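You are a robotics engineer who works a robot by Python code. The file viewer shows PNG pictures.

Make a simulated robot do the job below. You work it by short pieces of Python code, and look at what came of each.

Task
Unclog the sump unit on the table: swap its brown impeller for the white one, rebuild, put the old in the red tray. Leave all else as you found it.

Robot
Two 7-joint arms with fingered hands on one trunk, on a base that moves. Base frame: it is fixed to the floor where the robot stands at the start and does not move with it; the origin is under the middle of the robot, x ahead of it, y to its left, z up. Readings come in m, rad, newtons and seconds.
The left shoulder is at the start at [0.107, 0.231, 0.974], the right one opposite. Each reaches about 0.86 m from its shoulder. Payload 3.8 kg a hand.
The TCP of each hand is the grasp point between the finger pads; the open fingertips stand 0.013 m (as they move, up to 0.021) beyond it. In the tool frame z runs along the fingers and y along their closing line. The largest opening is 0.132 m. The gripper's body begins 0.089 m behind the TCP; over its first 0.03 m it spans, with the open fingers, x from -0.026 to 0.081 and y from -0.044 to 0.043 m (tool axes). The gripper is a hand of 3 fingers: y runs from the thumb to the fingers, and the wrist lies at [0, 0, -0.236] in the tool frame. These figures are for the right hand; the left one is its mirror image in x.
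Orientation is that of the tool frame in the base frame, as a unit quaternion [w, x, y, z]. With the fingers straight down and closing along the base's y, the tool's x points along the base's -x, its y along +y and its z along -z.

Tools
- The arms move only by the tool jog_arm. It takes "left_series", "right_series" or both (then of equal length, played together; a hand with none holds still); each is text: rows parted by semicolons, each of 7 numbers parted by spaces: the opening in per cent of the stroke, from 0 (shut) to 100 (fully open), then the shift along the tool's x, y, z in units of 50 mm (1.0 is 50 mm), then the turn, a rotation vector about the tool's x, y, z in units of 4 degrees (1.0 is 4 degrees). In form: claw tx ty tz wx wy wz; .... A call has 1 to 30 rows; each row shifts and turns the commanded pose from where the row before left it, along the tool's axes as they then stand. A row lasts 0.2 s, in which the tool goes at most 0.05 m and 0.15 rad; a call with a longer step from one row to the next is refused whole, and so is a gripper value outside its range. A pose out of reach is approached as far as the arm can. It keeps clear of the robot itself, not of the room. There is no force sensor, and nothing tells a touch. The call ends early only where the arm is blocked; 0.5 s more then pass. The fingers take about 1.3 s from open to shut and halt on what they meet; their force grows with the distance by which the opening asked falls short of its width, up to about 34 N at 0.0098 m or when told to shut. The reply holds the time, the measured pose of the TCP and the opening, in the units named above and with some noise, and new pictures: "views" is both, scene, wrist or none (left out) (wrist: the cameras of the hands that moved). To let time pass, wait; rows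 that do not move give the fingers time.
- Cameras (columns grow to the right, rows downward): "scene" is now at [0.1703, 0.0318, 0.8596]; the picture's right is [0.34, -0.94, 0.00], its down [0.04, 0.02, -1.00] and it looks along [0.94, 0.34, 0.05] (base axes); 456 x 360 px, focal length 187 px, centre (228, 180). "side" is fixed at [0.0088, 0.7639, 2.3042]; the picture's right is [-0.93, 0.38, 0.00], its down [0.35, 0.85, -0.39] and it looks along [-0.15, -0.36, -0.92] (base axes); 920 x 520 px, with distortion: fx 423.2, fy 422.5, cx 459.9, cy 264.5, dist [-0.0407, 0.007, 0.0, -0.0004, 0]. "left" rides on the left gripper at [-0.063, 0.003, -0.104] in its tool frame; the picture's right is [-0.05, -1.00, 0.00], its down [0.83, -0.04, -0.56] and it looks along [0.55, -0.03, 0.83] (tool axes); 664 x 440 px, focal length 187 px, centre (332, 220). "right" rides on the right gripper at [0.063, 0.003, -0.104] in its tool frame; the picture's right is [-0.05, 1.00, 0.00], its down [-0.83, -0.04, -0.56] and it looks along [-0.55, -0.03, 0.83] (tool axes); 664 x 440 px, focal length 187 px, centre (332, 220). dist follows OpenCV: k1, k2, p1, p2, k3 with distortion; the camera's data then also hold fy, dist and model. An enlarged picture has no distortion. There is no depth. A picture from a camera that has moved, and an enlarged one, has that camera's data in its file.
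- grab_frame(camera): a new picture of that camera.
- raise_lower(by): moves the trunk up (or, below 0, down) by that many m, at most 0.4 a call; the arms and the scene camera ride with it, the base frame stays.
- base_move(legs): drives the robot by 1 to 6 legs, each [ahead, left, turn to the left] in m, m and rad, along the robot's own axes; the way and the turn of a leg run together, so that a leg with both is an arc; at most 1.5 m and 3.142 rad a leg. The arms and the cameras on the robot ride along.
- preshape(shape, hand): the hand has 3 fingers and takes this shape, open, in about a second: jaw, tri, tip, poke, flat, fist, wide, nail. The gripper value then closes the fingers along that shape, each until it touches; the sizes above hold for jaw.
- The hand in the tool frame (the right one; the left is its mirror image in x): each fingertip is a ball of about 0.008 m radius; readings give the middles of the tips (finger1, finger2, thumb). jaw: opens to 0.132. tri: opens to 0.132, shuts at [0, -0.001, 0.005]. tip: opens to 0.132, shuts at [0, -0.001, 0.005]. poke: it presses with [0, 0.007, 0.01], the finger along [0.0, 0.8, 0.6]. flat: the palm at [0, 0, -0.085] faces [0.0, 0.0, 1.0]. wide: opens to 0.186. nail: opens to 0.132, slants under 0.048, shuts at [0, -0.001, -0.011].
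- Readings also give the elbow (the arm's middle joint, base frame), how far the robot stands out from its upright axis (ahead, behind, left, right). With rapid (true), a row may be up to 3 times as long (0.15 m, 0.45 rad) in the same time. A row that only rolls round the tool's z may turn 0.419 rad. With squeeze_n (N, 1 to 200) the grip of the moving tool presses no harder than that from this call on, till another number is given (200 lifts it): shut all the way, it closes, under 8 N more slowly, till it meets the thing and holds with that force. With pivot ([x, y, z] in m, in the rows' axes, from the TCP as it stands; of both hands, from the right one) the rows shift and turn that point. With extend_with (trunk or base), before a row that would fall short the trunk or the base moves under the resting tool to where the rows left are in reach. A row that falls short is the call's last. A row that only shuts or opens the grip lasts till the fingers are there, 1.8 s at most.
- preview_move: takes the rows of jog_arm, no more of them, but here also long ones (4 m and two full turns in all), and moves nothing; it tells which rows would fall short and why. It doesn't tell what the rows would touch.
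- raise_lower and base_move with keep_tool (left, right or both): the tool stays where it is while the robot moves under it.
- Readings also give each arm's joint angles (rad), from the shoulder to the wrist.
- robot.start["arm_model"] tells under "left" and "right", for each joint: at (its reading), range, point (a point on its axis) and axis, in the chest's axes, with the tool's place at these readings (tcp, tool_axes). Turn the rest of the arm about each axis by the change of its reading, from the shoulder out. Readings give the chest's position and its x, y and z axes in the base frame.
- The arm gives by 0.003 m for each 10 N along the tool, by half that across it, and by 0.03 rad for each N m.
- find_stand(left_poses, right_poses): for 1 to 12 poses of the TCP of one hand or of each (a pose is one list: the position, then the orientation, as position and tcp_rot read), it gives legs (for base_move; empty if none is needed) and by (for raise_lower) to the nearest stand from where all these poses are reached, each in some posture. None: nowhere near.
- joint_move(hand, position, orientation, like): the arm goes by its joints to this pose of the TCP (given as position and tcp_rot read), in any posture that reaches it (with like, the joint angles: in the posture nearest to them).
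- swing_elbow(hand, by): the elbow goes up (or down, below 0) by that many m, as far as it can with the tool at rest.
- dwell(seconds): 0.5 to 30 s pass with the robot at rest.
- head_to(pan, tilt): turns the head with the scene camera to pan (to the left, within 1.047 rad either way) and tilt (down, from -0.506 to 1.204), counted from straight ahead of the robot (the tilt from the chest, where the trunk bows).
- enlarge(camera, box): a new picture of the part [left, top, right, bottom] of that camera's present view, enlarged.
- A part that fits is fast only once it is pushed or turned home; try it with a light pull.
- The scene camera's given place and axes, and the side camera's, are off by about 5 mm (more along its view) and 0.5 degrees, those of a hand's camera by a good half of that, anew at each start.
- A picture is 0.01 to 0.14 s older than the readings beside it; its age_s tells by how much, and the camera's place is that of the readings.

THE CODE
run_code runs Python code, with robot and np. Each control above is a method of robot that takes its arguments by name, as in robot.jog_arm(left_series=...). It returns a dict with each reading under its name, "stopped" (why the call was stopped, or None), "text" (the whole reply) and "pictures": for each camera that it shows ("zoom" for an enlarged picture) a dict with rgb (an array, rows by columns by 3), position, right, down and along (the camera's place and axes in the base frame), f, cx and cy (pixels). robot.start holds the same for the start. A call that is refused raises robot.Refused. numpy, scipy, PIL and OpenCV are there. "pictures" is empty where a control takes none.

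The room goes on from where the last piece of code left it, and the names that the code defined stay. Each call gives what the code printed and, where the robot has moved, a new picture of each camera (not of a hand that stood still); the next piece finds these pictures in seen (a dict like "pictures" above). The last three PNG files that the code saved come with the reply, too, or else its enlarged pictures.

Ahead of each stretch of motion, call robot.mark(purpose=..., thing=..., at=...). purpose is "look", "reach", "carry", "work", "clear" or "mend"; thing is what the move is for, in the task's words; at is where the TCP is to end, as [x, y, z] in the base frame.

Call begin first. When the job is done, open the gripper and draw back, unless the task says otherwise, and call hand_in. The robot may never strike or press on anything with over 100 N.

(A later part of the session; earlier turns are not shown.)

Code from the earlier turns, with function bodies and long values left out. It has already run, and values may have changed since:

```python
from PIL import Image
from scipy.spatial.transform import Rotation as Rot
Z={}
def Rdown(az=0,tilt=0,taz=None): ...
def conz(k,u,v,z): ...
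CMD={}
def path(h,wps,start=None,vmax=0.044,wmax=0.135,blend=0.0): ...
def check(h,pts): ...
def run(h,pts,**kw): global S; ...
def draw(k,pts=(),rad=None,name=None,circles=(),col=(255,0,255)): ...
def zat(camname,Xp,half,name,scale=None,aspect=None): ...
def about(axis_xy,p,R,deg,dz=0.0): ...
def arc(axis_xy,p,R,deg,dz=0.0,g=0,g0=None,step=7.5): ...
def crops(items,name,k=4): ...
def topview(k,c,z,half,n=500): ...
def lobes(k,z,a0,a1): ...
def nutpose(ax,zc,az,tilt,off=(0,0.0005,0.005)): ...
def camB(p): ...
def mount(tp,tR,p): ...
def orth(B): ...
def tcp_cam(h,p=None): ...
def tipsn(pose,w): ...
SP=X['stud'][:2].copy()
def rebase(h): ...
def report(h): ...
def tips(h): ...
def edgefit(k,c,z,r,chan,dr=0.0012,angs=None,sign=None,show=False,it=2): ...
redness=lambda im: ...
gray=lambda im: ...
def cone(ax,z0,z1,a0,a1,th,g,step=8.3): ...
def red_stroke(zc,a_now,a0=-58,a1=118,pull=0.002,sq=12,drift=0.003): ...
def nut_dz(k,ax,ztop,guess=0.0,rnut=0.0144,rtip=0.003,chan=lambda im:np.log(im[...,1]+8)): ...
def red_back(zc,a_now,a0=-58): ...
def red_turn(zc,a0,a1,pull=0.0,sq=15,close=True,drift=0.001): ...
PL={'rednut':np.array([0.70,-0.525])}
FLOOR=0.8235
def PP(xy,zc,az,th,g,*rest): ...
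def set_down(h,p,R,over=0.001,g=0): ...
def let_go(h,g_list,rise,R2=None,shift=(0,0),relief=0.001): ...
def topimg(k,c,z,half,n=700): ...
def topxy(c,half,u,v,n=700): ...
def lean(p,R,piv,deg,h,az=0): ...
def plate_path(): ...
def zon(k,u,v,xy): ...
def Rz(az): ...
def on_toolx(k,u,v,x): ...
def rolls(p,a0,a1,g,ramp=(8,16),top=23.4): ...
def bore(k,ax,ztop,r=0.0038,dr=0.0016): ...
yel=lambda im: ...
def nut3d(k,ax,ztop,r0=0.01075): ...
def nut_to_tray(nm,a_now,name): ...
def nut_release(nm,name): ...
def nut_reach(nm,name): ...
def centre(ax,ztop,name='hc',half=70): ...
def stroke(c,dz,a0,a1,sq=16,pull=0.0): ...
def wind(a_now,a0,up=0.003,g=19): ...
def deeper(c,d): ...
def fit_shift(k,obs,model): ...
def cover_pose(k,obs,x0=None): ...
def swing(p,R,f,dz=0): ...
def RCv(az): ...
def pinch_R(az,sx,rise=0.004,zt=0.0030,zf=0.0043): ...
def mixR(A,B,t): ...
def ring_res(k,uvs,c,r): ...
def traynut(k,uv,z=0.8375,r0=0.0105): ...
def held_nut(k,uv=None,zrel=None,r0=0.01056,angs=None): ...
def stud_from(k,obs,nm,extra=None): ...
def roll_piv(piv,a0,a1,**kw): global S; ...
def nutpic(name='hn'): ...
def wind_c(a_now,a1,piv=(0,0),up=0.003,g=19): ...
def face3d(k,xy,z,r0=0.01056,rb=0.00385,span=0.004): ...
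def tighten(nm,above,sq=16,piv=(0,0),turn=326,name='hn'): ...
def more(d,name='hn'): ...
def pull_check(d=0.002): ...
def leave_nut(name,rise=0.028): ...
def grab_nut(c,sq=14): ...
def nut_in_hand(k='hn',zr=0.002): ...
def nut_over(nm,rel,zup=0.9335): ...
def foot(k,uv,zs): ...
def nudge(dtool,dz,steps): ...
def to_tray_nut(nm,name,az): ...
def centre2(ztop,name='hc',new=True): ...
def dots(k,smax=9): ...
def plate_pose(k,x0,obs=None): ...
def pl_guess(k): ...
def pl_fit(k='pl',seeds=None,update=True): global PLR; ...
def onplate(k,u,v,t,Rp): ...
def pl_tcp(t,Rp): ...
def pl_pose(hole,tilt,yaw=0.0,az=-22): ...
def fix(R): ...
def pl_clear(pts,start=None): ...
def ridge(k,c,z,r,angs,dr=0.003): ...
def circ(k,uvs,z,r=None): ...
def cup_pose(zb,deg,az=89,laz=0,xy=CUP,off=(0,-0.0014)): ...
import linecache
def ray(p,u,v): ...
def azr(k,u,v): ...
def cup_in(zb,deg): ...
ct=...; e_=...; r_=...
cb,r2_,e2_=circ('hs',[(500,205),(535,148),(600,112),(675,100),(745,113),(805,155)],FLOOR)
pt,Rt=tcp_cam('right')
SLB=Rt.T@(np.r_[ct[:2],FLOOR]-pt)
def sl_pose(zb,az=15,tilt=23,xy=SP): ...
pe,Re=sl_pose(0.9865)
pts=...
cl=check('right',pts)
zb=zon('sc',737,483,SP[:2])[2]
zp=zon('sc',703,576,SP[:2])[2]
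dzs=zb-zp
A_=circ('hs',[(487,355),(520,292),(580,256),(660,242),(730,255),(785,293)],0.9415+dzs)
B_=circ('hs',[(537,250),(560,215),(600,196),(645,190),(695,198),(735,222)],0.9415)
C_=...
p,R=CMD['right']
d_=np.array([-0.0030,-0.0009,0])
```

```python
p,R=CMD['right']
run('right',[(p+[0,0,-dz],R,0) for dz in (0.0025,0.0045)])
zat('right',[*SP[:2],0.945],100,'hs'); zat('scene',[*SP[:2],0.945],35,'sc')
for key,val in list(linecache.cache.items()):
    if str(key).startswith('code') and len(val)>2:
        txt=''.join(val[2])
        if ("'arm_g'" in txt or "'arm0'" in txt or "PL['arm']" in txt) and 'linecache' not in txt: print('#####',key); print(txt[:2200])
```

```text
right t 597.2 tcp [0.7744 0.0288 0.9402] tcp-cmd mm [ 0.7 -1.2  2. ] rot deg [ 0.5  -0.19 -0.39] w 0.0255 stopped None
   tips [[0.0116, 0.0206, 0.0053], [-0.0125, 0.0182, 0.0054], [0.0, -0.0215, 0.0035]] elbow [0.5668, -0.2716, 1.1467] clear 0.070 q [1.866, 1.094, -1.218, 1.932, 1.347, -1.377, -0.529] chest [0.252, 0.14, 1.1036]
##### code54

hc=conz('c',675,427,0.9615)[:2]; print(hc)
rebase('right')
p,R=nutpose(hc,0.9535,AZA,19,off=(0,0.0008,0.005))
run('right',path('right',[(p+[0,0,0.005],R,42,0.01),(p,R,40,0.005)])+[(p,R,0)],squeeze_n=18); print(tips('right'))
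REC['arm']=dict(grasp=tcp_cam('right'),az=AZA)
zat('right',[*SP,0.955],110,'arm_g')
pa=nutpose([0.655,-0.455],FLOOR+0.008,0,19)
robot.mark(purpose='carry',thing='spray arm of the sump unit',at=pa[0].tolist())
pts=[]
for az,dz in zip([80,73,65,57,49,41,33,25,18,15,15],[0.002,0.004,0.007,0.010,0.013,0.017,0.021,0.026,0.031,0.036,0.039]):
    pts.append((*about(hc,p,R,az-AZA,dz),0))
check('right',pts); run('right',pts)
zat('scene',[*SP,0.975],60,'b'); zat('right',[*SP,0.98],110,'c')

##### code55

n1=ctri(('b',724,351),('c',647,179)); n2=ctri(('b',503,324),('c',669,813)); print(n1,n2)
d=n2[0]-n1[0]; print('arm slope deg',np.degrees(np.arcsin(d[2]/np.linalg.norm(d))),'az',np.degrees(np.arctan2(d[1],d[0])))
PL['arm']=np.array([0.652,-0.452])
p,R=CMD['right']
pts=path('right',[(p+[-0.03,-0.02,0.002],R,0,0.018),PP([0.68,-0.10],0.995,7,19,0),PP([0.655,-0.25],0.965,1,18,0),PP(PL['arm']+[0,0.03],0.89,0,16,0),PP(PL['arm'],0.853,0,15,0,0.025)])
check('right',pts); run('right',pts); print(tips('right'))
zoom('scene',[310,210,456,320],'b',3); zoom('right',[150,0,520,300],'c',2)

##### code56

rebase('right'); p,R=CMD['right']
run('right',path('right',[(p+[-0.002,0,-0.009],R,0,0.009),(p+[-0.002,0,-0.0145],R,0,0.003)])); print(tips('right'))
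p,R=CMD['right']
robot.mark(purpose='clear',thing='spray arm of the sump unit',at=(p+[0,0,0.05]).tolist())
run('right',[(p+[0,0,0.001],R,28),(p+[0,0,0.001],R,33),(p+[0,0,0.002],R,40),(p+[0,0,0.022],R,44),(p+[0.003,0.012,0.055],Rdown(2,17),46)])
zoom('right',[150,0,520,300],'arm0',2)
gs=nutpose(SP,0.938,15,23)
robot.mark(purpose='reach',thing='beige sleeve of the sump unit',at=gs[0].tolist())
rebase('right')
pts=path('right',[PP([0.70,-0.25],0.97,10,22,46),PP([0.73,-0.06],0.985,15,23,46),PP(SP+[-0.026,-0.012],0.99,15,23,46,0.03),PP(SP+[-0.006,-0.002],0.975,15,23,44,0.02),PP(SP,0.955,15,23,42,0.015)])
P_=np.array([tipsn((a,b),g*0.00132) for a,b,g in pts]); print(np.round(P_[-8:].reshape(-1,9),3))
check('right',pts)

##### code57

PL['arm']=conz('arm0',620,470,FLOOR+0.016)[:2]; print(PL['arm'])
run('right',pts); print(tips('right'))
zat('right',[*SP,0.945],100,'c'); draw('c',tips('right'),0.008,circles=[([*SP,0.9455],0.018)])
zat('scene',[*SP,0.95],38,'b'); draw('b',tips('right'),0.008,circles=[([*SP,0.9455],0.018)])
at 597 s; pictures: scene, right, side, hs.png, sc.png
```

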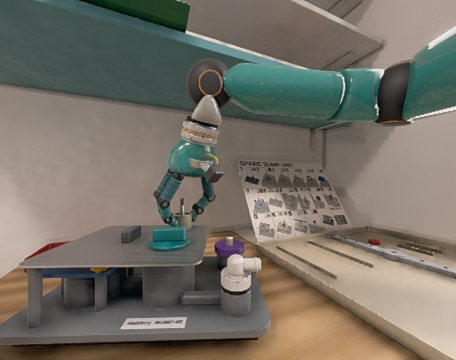

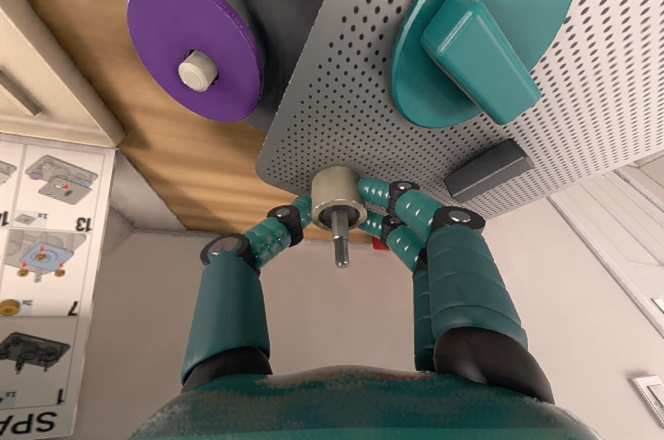

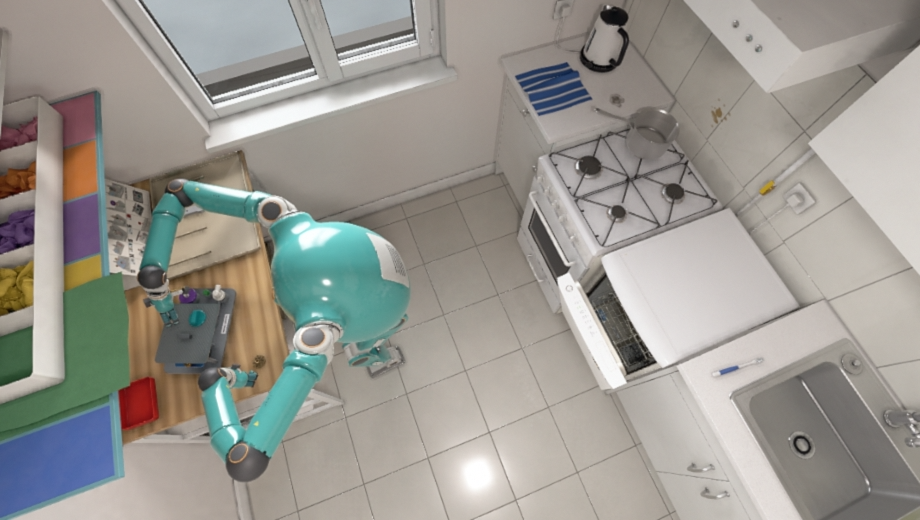

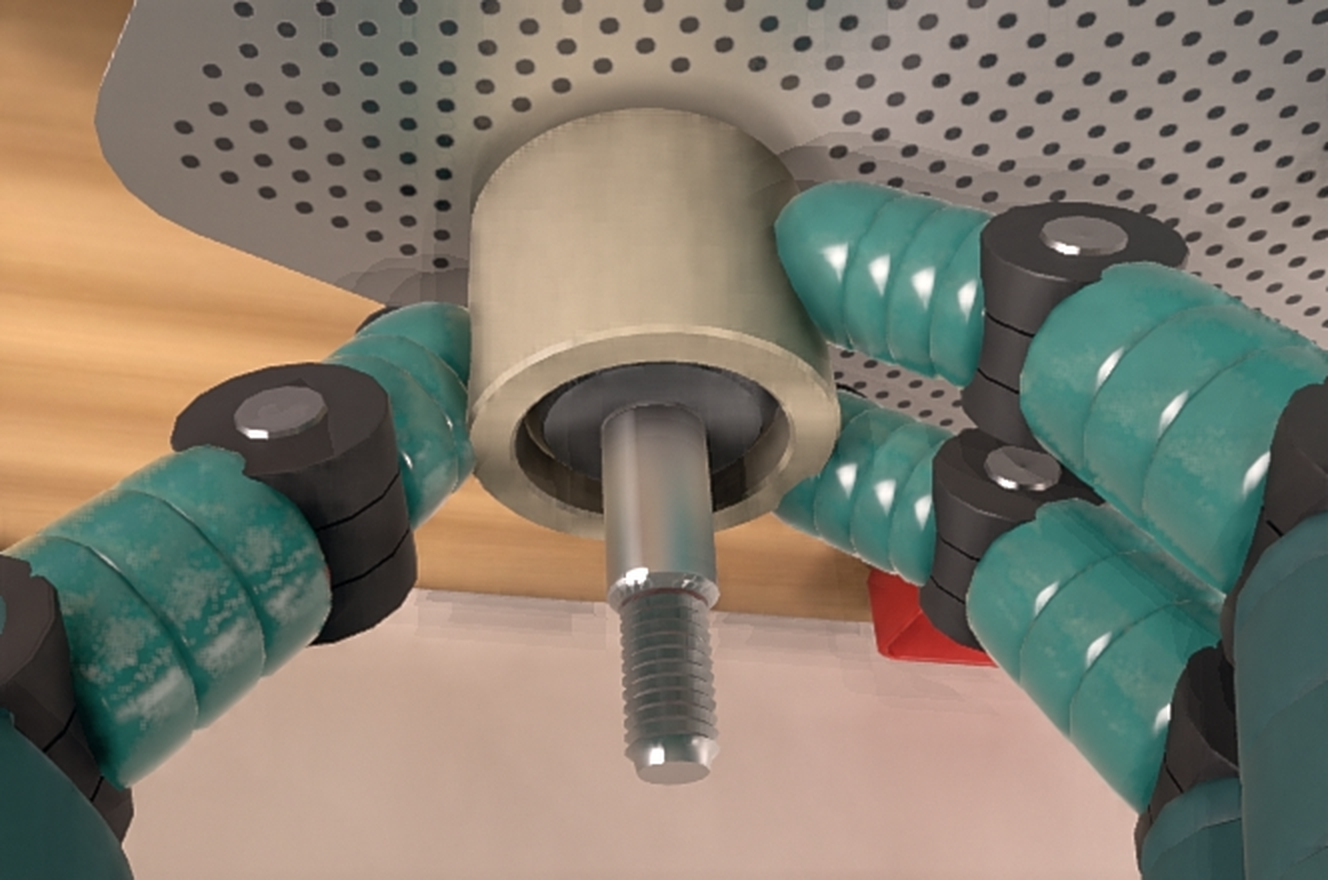

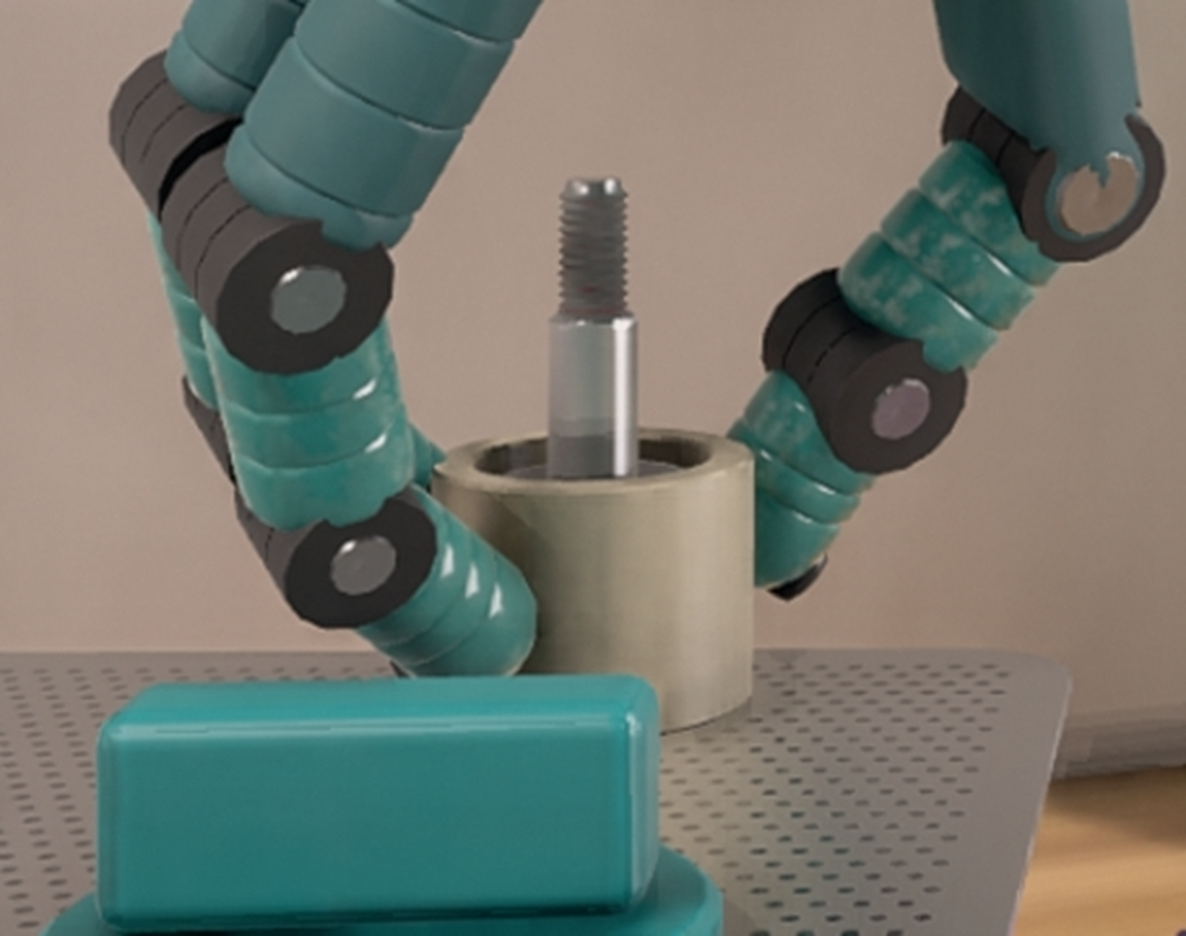

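```python
Image.fromarray(Z['arm_g']['rgb']).save('a.png'); Image.fromarray(Z['arm0']['rgb']).save('b.png')
for az in (0,15,30):
    for T in (12,15,18,20,22):
        p_,R_=nutpose(SP,0.9965,az,T); print(az,T,end=' '); check('right',[(p_,R_,0)])
for T in (8,10,12,15):
    p_,R_=nutpose(SP,0.958,68,T); print(68,T,end=' '); check('right',[(p_,R_,0)])
```

```text
0 12 rows 1 shelf clearance -0.014 at row 0 ik err 0.0000 q [ 2.03  0.98 -1.2   1.68  1.59 -1.64 -0.41] elbow [ 0.586 -0.229  1.181]
0 15 rows 1 shelf clearance -0.003 at row 0 ik err 0.0000 q [ 2.02  1.   -1.19  1.73  1.55 -1.62 -0.38] elbow [ 0.583 -0.234  1.181]
0 18 rows 1 shelf clearance 0.005 at row 0 ik err 0.0000 q [ 2.01  1.02 -1.19  1.79  1.5  -1.6  -0.34] elbow [ 0.581 -0.239  1.18 ]
0 20 rows 1 shelf clearance 0.008 at row 0 ik err 0.0002 q [ 2.01  1.03 -1.19  1.83  1.47 -1.59 -0.32] elbow [ 0.579 -0.243  1.18 ]
0 22 rows 1 shelf clearance 0.011 at row 0 ik err 0.0001 q [ 2.01  1.04 -1.19  1.86  1.43 -1.58 -0.29] elbow [ 0.578 -0.246  1.179]
15 12 rows 1 shelf clearance -0.015 at row 0 ik err 0.0000 q [ 2.02  1.01 -1.19  1.69  1.62 -1.59 -0.69] elbow [ 0.581 -0.238  1.181]
15 15 rows 1 shelf clearance -0.005 at row 0 ik err 0.0000 q [ 2.01  1.04 -1.19  1.74  1.58 -1.56 -0.66] elbow [ 0.577 -0.246  1.18 ]
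15 18 rows 1 shelf clearance 0.006 at row 0 ik err 0.0002 q [ 1.99  1.06 -1.18  1.8   1.54 -1.53 -0.63] elbow [ 0.573 -0.254  1.178]
15 20 rows 1 shelf clearance 0.012 at row 0 ik err 0.0001 q [ 1.99  1.08 -1.17  1.84  1.51 -1.5  -0.61] elbow [ 0.571 -0.259  1.177]
15 22 rows 1 shelf clearance 0.015 at row 0 ik err 0.0001 q [ 1.98  1.09 -1.17  1.87  1.48 -1.48 -0.58] elbow [ 0.568 -0.263  1.176]
30 12 rows 1 shelf clearance -0.018 at row 0 ik err 0.0001 q [ 2.    1.03 -1.18  1.68  1.66 -1.56 -0.98] elbow [ 0.578 -0.245  1.179]
30 15 rows 1 shelf clearance -0.010 at row 0 ik err 0.0000 q [ 1.99  1.07 -1.17  1.73  1.63 -1.51 -0.96] elbow [ 0.573 -0.255  1.177]
30 18 rows 1 shelf clearance -0.000 at row 0 ik err 0.0000 q [ 1.97  1.1  -1.16  1.79  1.6  -1.47 -0.93] elbow [ 0.568 -0.264  1.175]
30 20 rows 1 shelf clearance 0.007 at row 0 ik err 0.0000 q [ 1.96  1.12 -1.15  1.82  1.58 -1.44 -0.92] elbow [ 0.564 -0.27   1.174]
30 22 rows 1 shelf clearance 0.014 at row 0 ik err 0.0000 q [ 1.95  1.14 -1.15  1.86  1.55 -1.41 -0.9 ] elbow [ 0.56  -0.276  1.172]
68 8 rows 1 shelf clearance 0.016 at row 0 ik err 0.0000 q [ 1.94  0.99 -1.2   1.57  1.72 -1.55 -1.72] elbow [ 0.586 -0.238  1.158]
68 10 rows 1 shelf clearance 0.018 at row 0 ik err 0.0000 q [ 1.93  1.01 -1.19  1.6   1.73 -1.52 -1.73] elbow [ 0.582 -0.245  1.156]
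68 12 rows 1 shelf clearance 0.019 at row 0 ik err 0.0000 q [ 1.91  1.03 -1.18  1.62  1.73 -1.49 -1.73] elbow [ 0.579 -0.253  1.154]
68 15 rows 1 shelf clearance 0.022 at row 0 ik err 0.0000 q [ 1.88  1.07 -1.16  1.65  1.73 -1.44 -1.73] elbow [ 0.573 -0.263  1.151]
at 597 s; pictures: a.png, b.png
```

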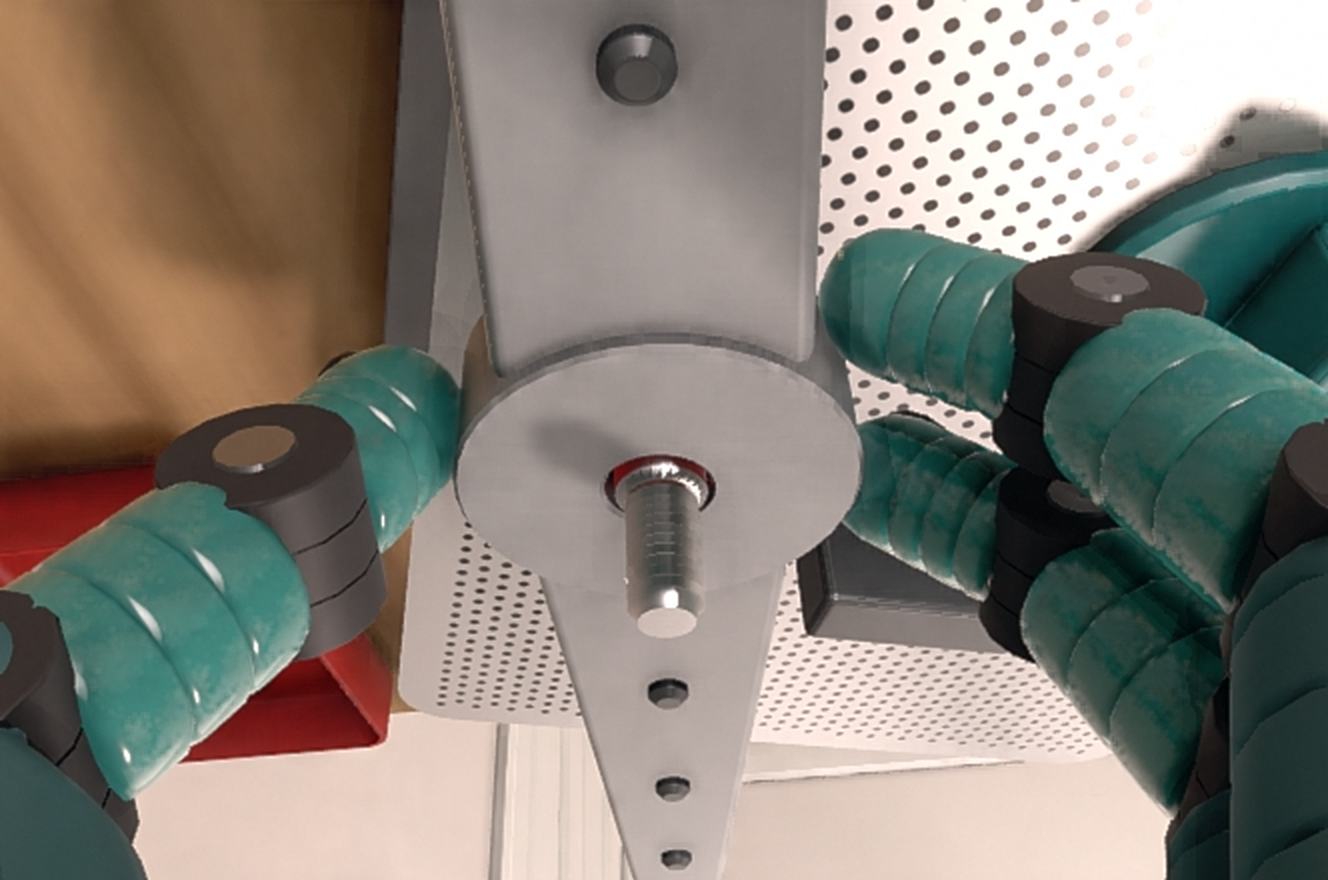

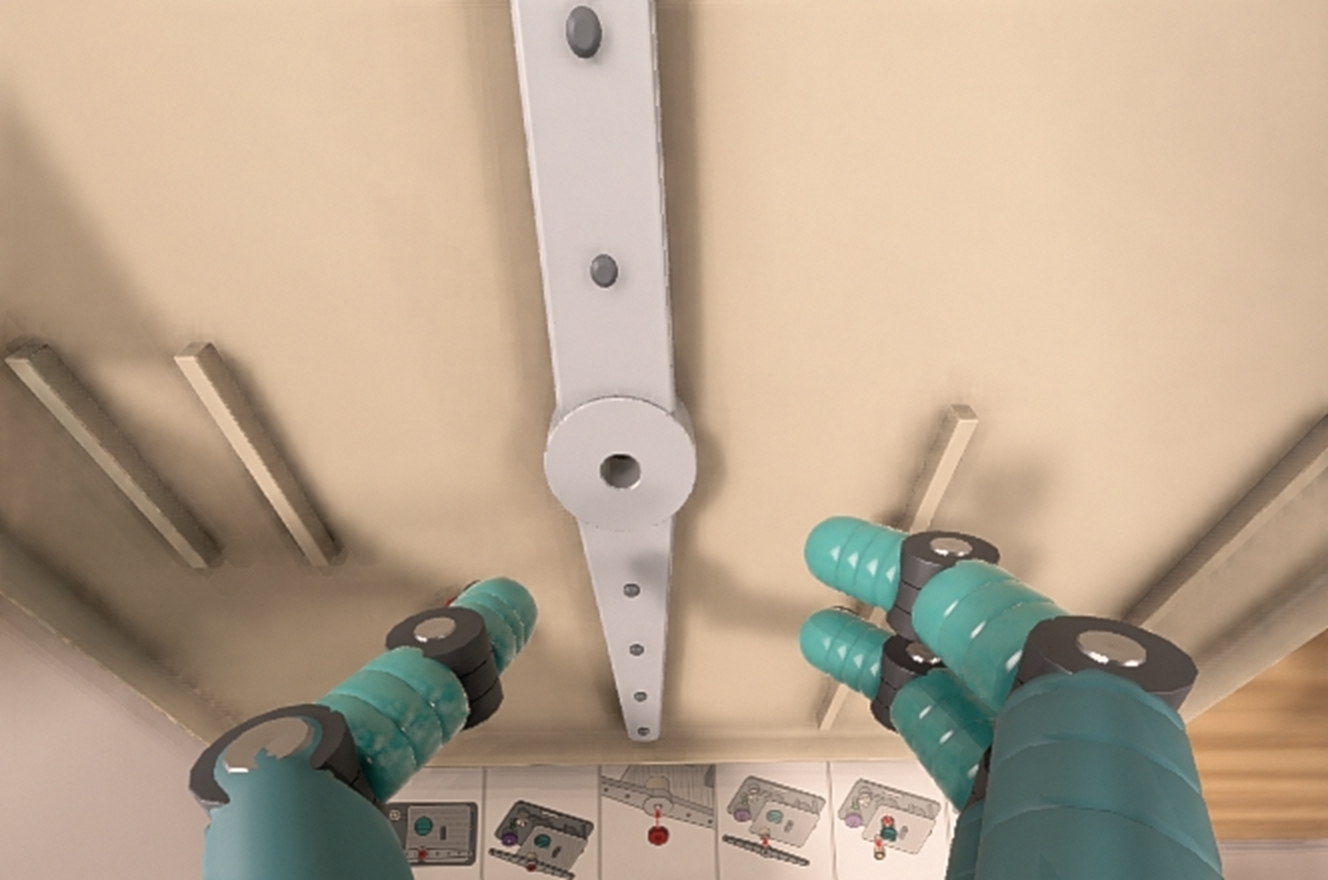

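```python
p,R=CMD['right']
robot.mark(purpose="clear",thing="beige sleeve of the sump unit",at=[0.745,0.018,0.995])
pts=[(p+[0,0,0.001],R,26),(p+[0,0,0.002],R,34),(p+[0,0,0.010],R,41),(p+[-0.002,0,0.026],R,44),(p+[-0.012,-0.004,0.044],R,46),(p+[-0.032,-0.014,0.057],R,46)]
check('right',pts); run('right',pts)
pf,Rf=nutpose(PL['arm'],FLOOR+0.012,0,10,off=(0,0.0008,0.005))
robot.mark(purpose="reach",thing="spray arm of the sump unit",at=pf.tolist())
pts=path('right',[(np.array([0.715,-0.06,0.99]),Rdown(13,21),46),(np.array([0.675,-0.28,0.95]),Rdown(6,15),46),(pf+[0,0.02,0.055],Rf,46),(pf+[0,0,0.026],Rf,46,0.018)])
check('right',pts); run('right',pts)
zat('right',[*PL['arm'],0.84],110,'ha'); zat('scene',[*SP[:2],0.945],35,'sc')
```

```text
rows 6 shelf clearance 0.038 at row 4 ik err 0.0001 q [ 1.95  1.18 -1.15  2.03  1.47 -1.47 -0.51] elbow [ 0.552 -0.287  1.176]
right t 599.9 tcp [0.7427 0.0131 0.9968] tcp-cmd mm [ 1.  -2.9  1.7] rot deg [ 0.09 -0.01 -0.49] w 0.0599 stopped None
   tips [[0.0127, 0.0383, 0.005], [-0.0125, 0.0383, 0.0051], [-0.0001, -0.0387, 0.0042]] elbow [0.5491, -0.2897, 1.1785] clear 0.039 q [1.932, 1.182, -1.155, 2.025, 1.466, -1.464, -0.517] chest [0.2505, 0.1412, 1.1062]
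rows 14 shelf clearance 0.065 at row 0 ik err 0.0000 q [ 1.44  1.96 -1.43  1.59  1.92 -1.03 -1.64] elbow [ 0.334 -0.404  1.198]
right t 603.2 tcp [ 0.6514 -0.4523  0.8674] tcp-cmd mm [-2.3 -2.   1. ] rot deg [-0.06 -0.11 -0.14] w 0.06 stopped None
   tips [[0.0127, 0.0383, 0.005], [-0.0125, 0.0383, 0.0051], [-0.0001, -0.0387, 0.0042]] elbow [0.3319, -0.4071, 1.1963] clear 0.156 q [1.407, 1.981, -1.389, 1.602, 1.934, -1.025, -1.646] chest [0.2512, 0.1402, 1.1026]
at 603 s; pictures: scene, right, side, ha.png, sc.png
```

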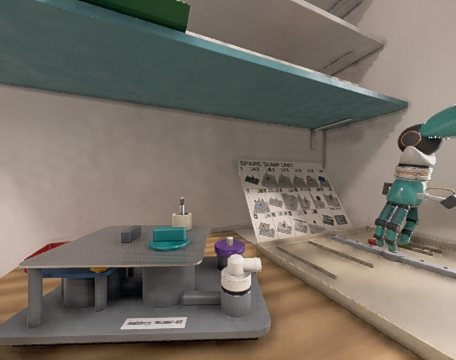

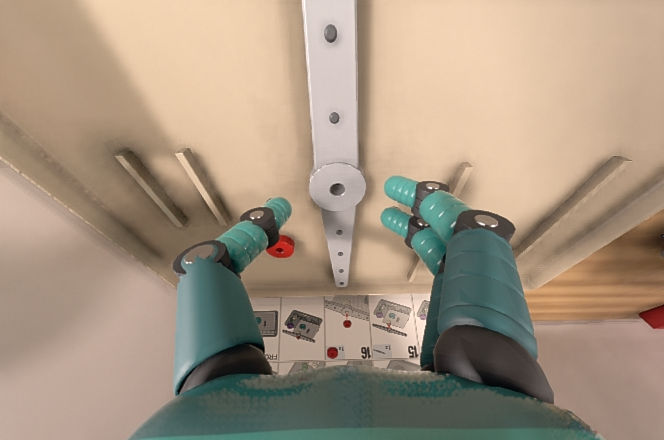

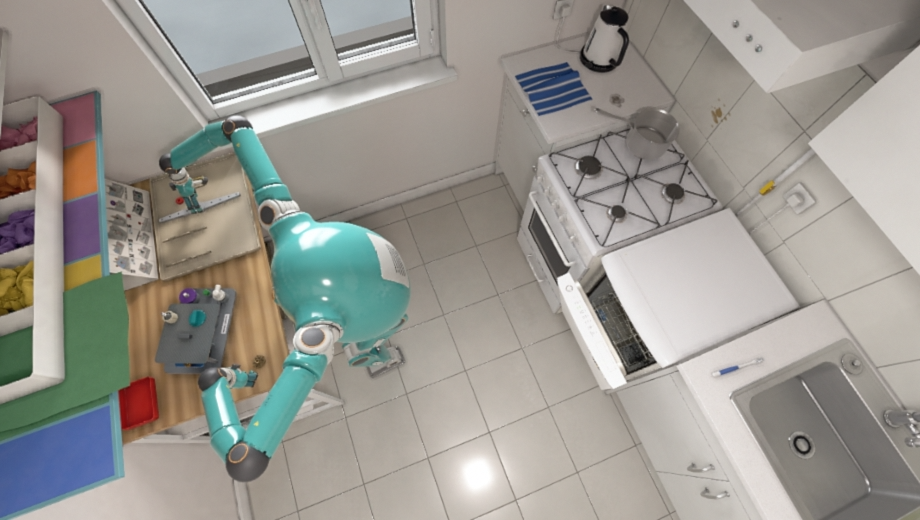

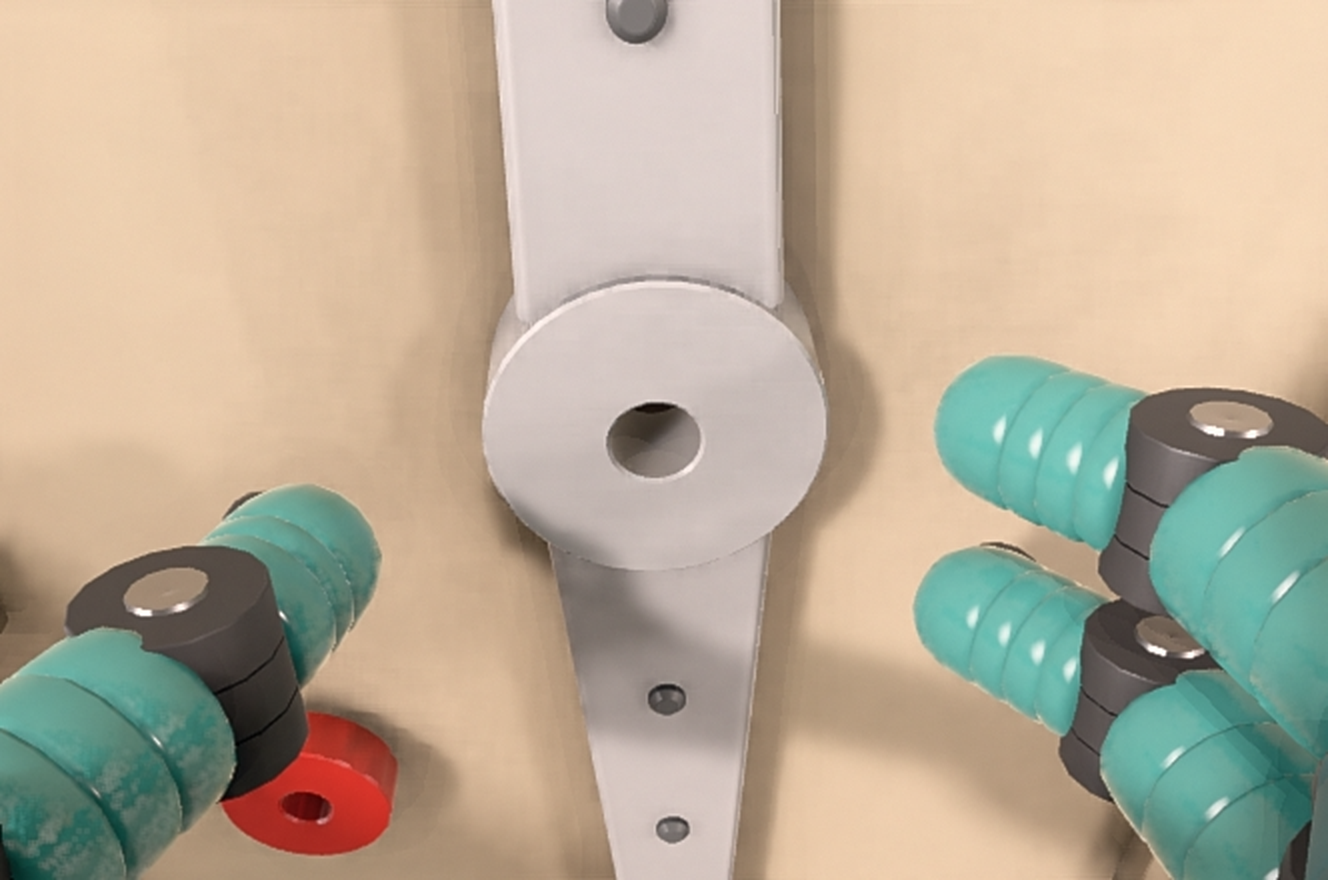

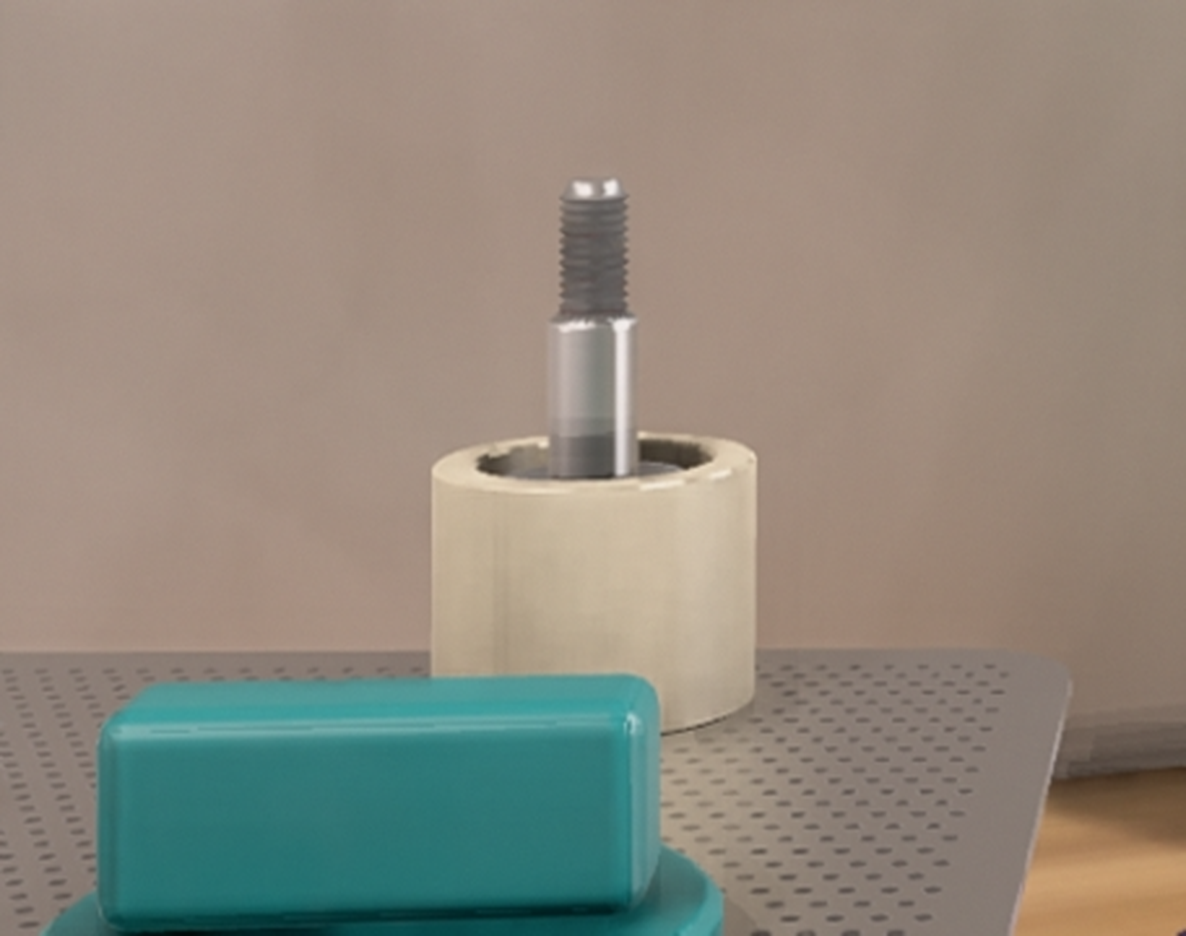

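```python
print(circ('ha',[(484,425),(505,352),(570,298),(655,281),(740,296),(805,348),(826,410),(795,505),(720,560),(660,570),(560,548),(505,495)],FLOOR+0.016))
print(circ('ha',[(607,441),(622,412),(656,400),(692,412),(705,440),(690,469),(656,479),(620,468)],FLOOR+0.016))
A_,B_=conz('ha',636,18,FLOOR+0.017),conz('ha',673,830,FLOOR+0.017); print(A_,B_,np.degrees(np.arctan2(*(B_-A_)[[1,0]])))
print('red',conz('ha',307,808,FLOOR+0.0145))
print(tips('right'))
zat('scene',[*PL['arm'],0.845],30,'sc'); draw('sc',tips('right'),0.008,circles=[((*PL['arm'],FLOOR+0.016),0.022),((*PL['arm'],FLOOR),0.022)])
```

```text
(array([ 0.6549, -0.4508,  0.8395]), np.float64(0.02198556309687606), np.float64(0.00042598106646372577))
(array([ 0.6551, -0.4507,  0.8395]), np.float64(0.0061974798143313355), np.float64(0.0001891079227080315))
[ 0.6052 -0.4512  0.8405] [ 0.7381 -0.4502  0.8405] 0.413497330972946
red [ 0.7309 -0.5148  0.838 ]
[[ 0.6399 -0.414   0.8602]
 [ 0.6647 -0.414   0.8645]
 [ 0.6522 -0.491   0.8633]]
at 603 s; pictures: sc.png
```

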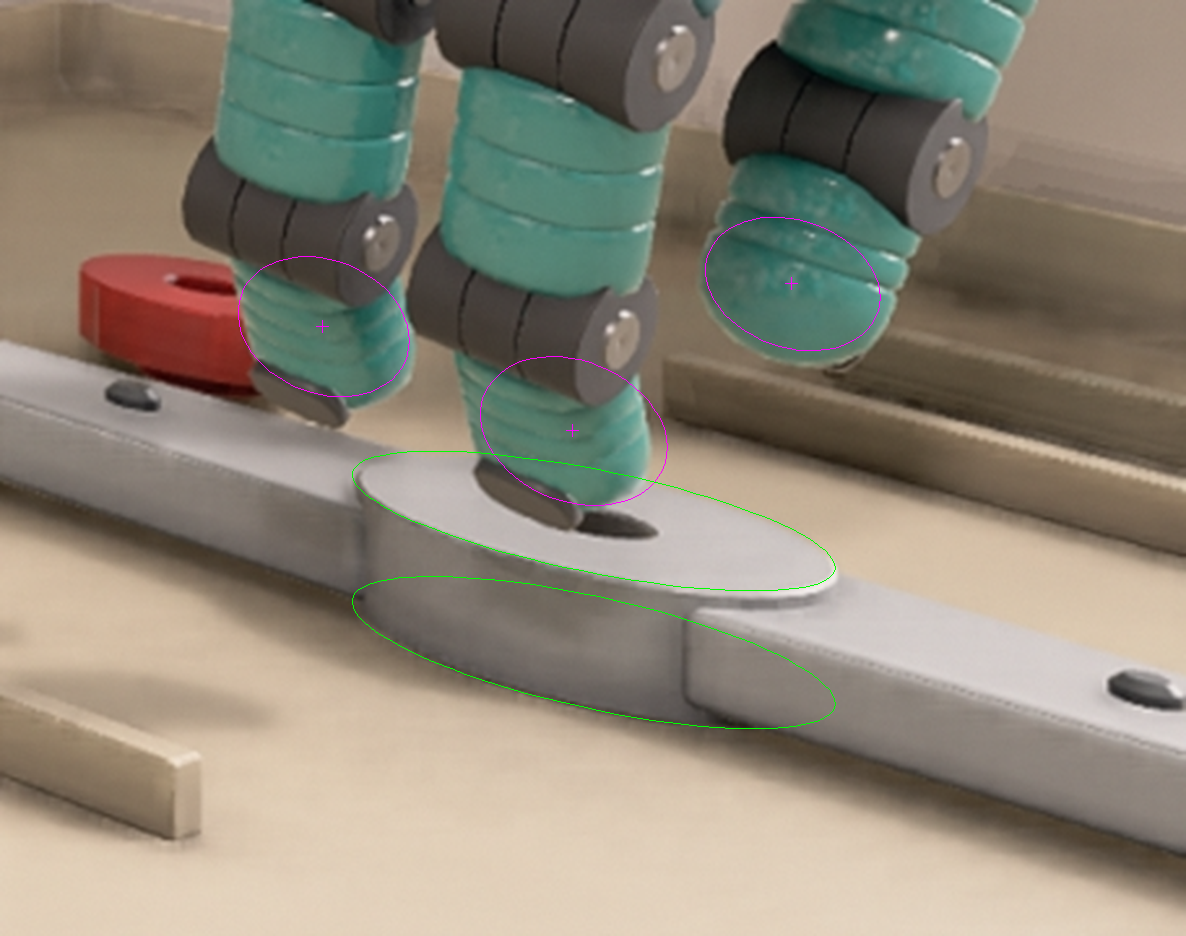

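```python
HUB=np.array([0.6550,-0.4507])
p,R=CMD['right']; pt,Rt=tcp_cam('right')
Rg=Rdown(0.4,10)@Rot.from_euler('x',-2,degrees=True).as_matrix()
tgt=np.r_[HUB,0]-Rg@np.array([0,0.0008,0.005]); tgt[2]=FLOOR+0.0100-(Rg@np.array([0.012,0.0275,0.005]))[2]
d_=tgt-pt; print(tgt,d_); d_[:2]*=0.8
pg=p+d_
run('right',[(pg+[0,0,0.016],mixR(R,Rg,0.6),45),(pg+[0,0,0.005],Rg,43),(pg,Rg,41),(pg,Rg,0)],squeeze_n=18); print(tips('right'))
zat('right',[*HUB,FLOOR+0.016],110,'ha'); zat('scene',[*HUB,0.84],30,'sc')
```

```text
[ 0.6541 -0.4517  0.8396] [ 0.0027  0.0006 -0.0279]
right t 604.8 tcp [ 0.6544 -0.4506  0.8414] tcp-cmd mm [-1.6 -0.8  2.8] rot deg [ 0.04  0.02 -0.35] w 0.0393 stopped None
   tips [[0.012, 0.0281, 0.0046], [-0.0114, 0.0279, 0.0045], [-0.0006, -0.0294, 0.0037]] elbow [0.3433, -0.4051, 1.1875] clear 0.175 q [1.37, 1.936, -1.419, 1.559, 1.983, -0.969, -1.698] chest [0.251, 0.1404, 1.1026]
[[ 0.6431 -0.4224  0.8358]
 [ 0.6662 -0.4226  0.8399]
 [ 0.6558 -0.4799  0.8368]]
at 605 s; pictures: scene, right, side, ha.png, sc.png
```

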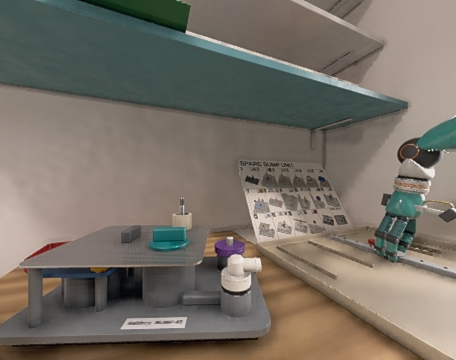

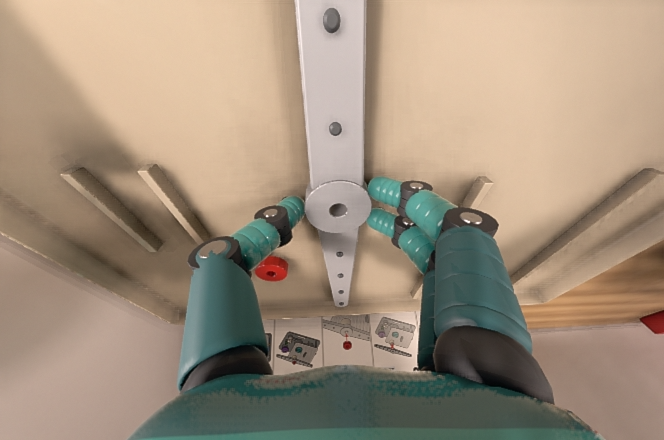

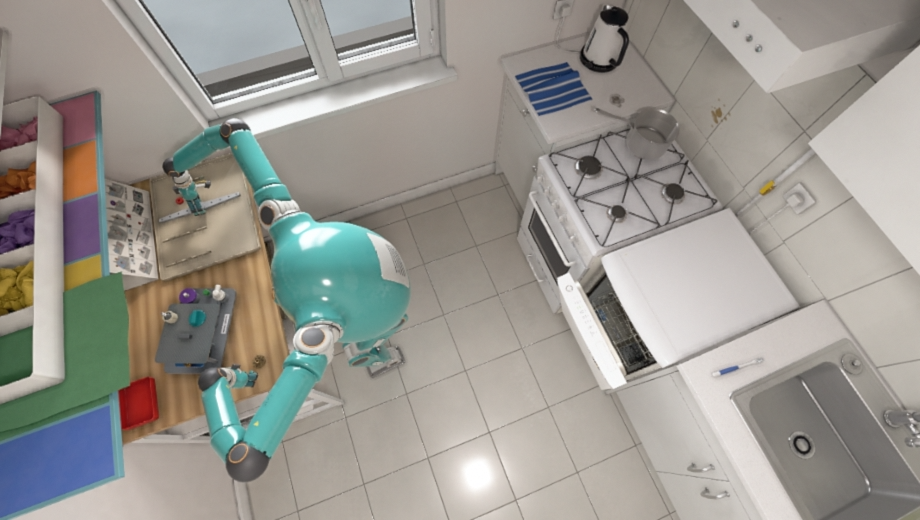

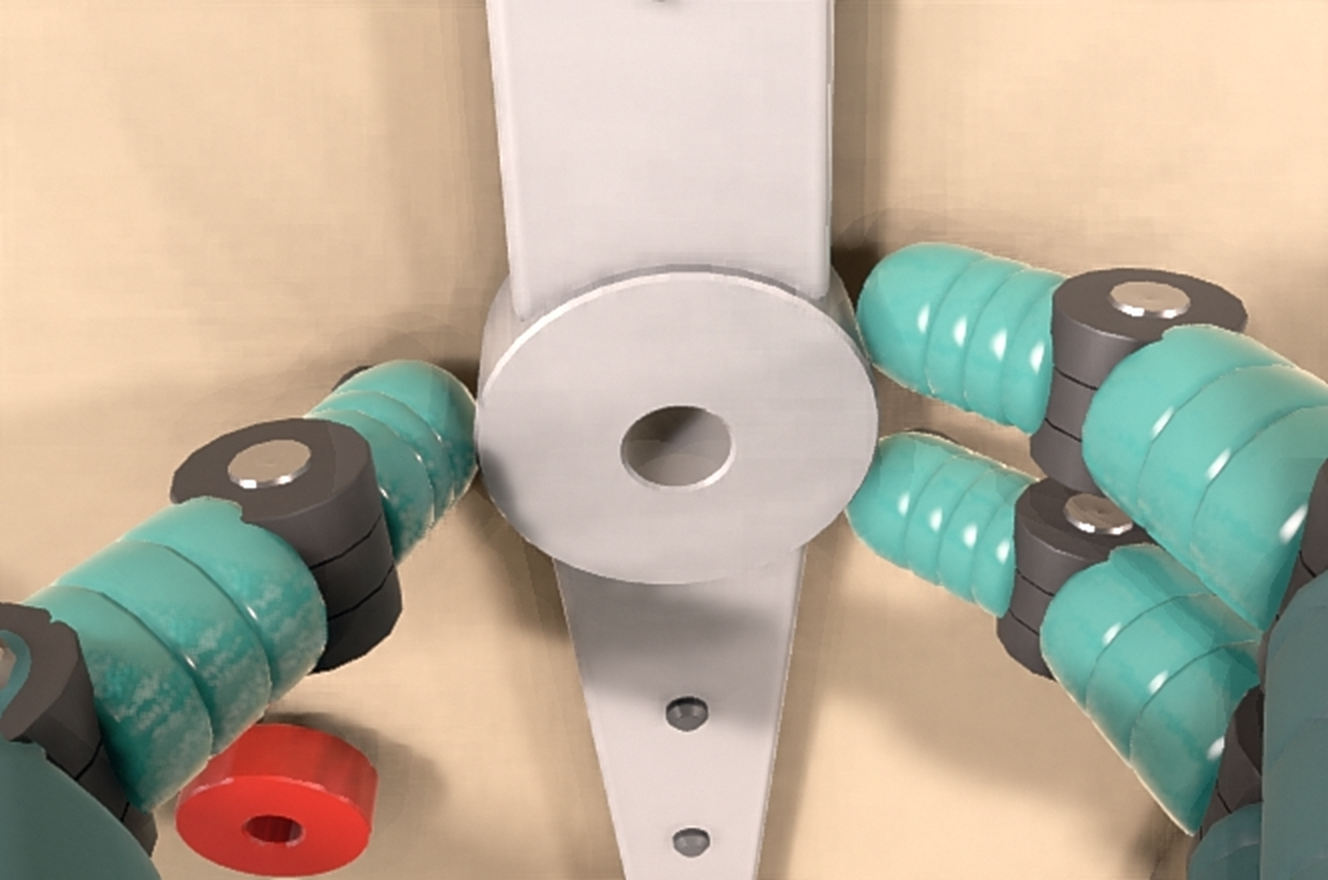

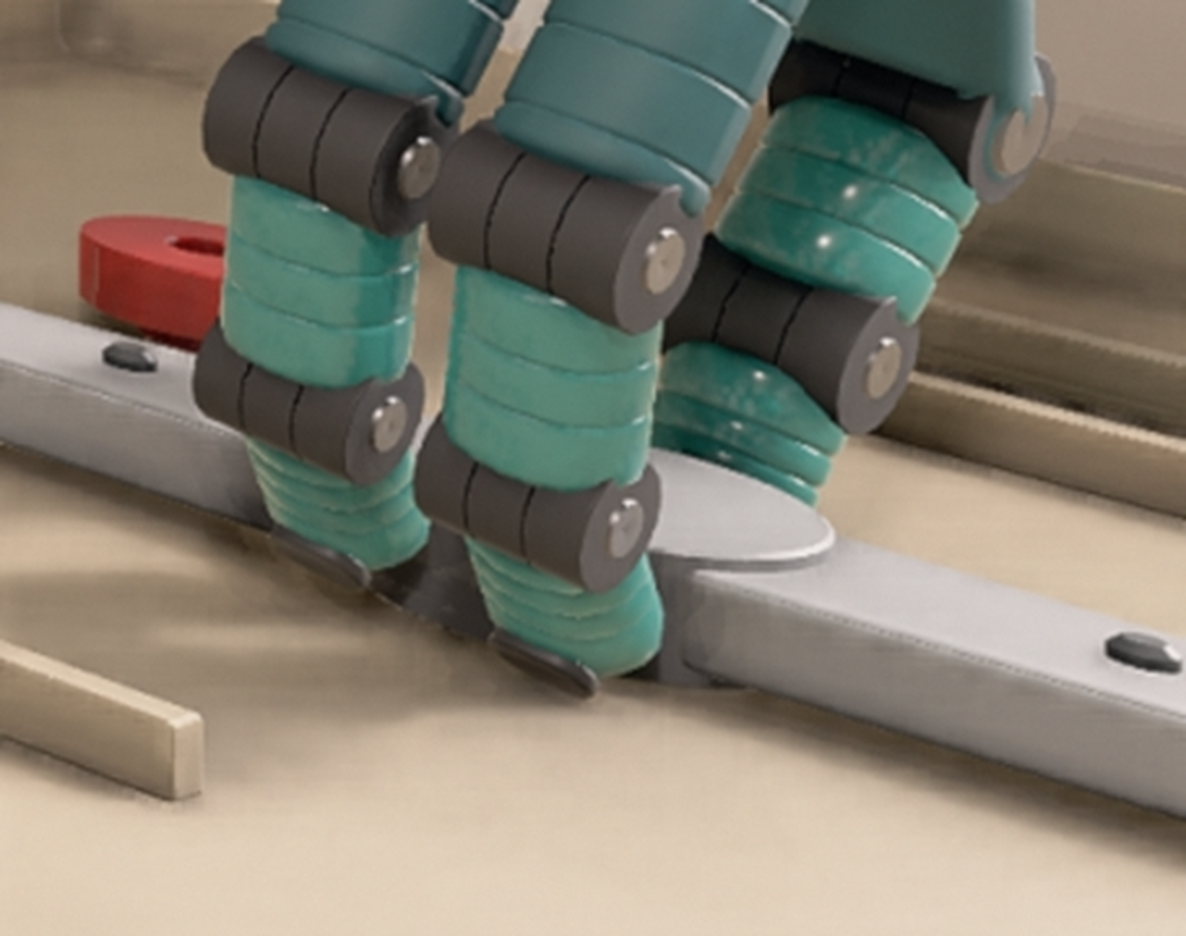

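```python
E_=[(478,440),(500,362),(570,295),(678,272),(775,293),(848,352),(877,420),(845,515),(770,568),(680,583),(570,563),(503,513)]
for z_ in (FLOOR+0.016,):
    print(circ('ha',E_,z_), circ('ha',E_,z_,0.02199))
    print(circ('ha',[(621,451),(638,419),(678,406),(720,419),(736,449),(718,480),(678,491),(638,480)],z_))
pt,Rt=tcp_cam('right'); print(pt)
draw('sc',tips('right'),0.008,circles=[((*HUB,FLOOR+0.016),0.022)],name='o1')
draw('ha',tips('right'),0.008,circles=[((*HUB,FLOOR+0.016),0.022),((*HUB,FLOOR),0.022)],name='o2')
```

```text
(array([ 0.6565, -0.4493,  0.8395]), np.float64(0.02225622363166813), np.float64(0.0009001746046705221)) (array([ 0.6555, -0.4493,  0.8406]), np.float64(0.02225622363166813), np.float64(0.0009001746046705221))
(array([ 0.6567, -0.4492,  0.8395]), np.float64(0.006317975177615317), np.float64(0.00021725176817742522))
[ 0.6544 -0.4506  0.8414]
at 605 s; pictures: o1.png, o2.png
```

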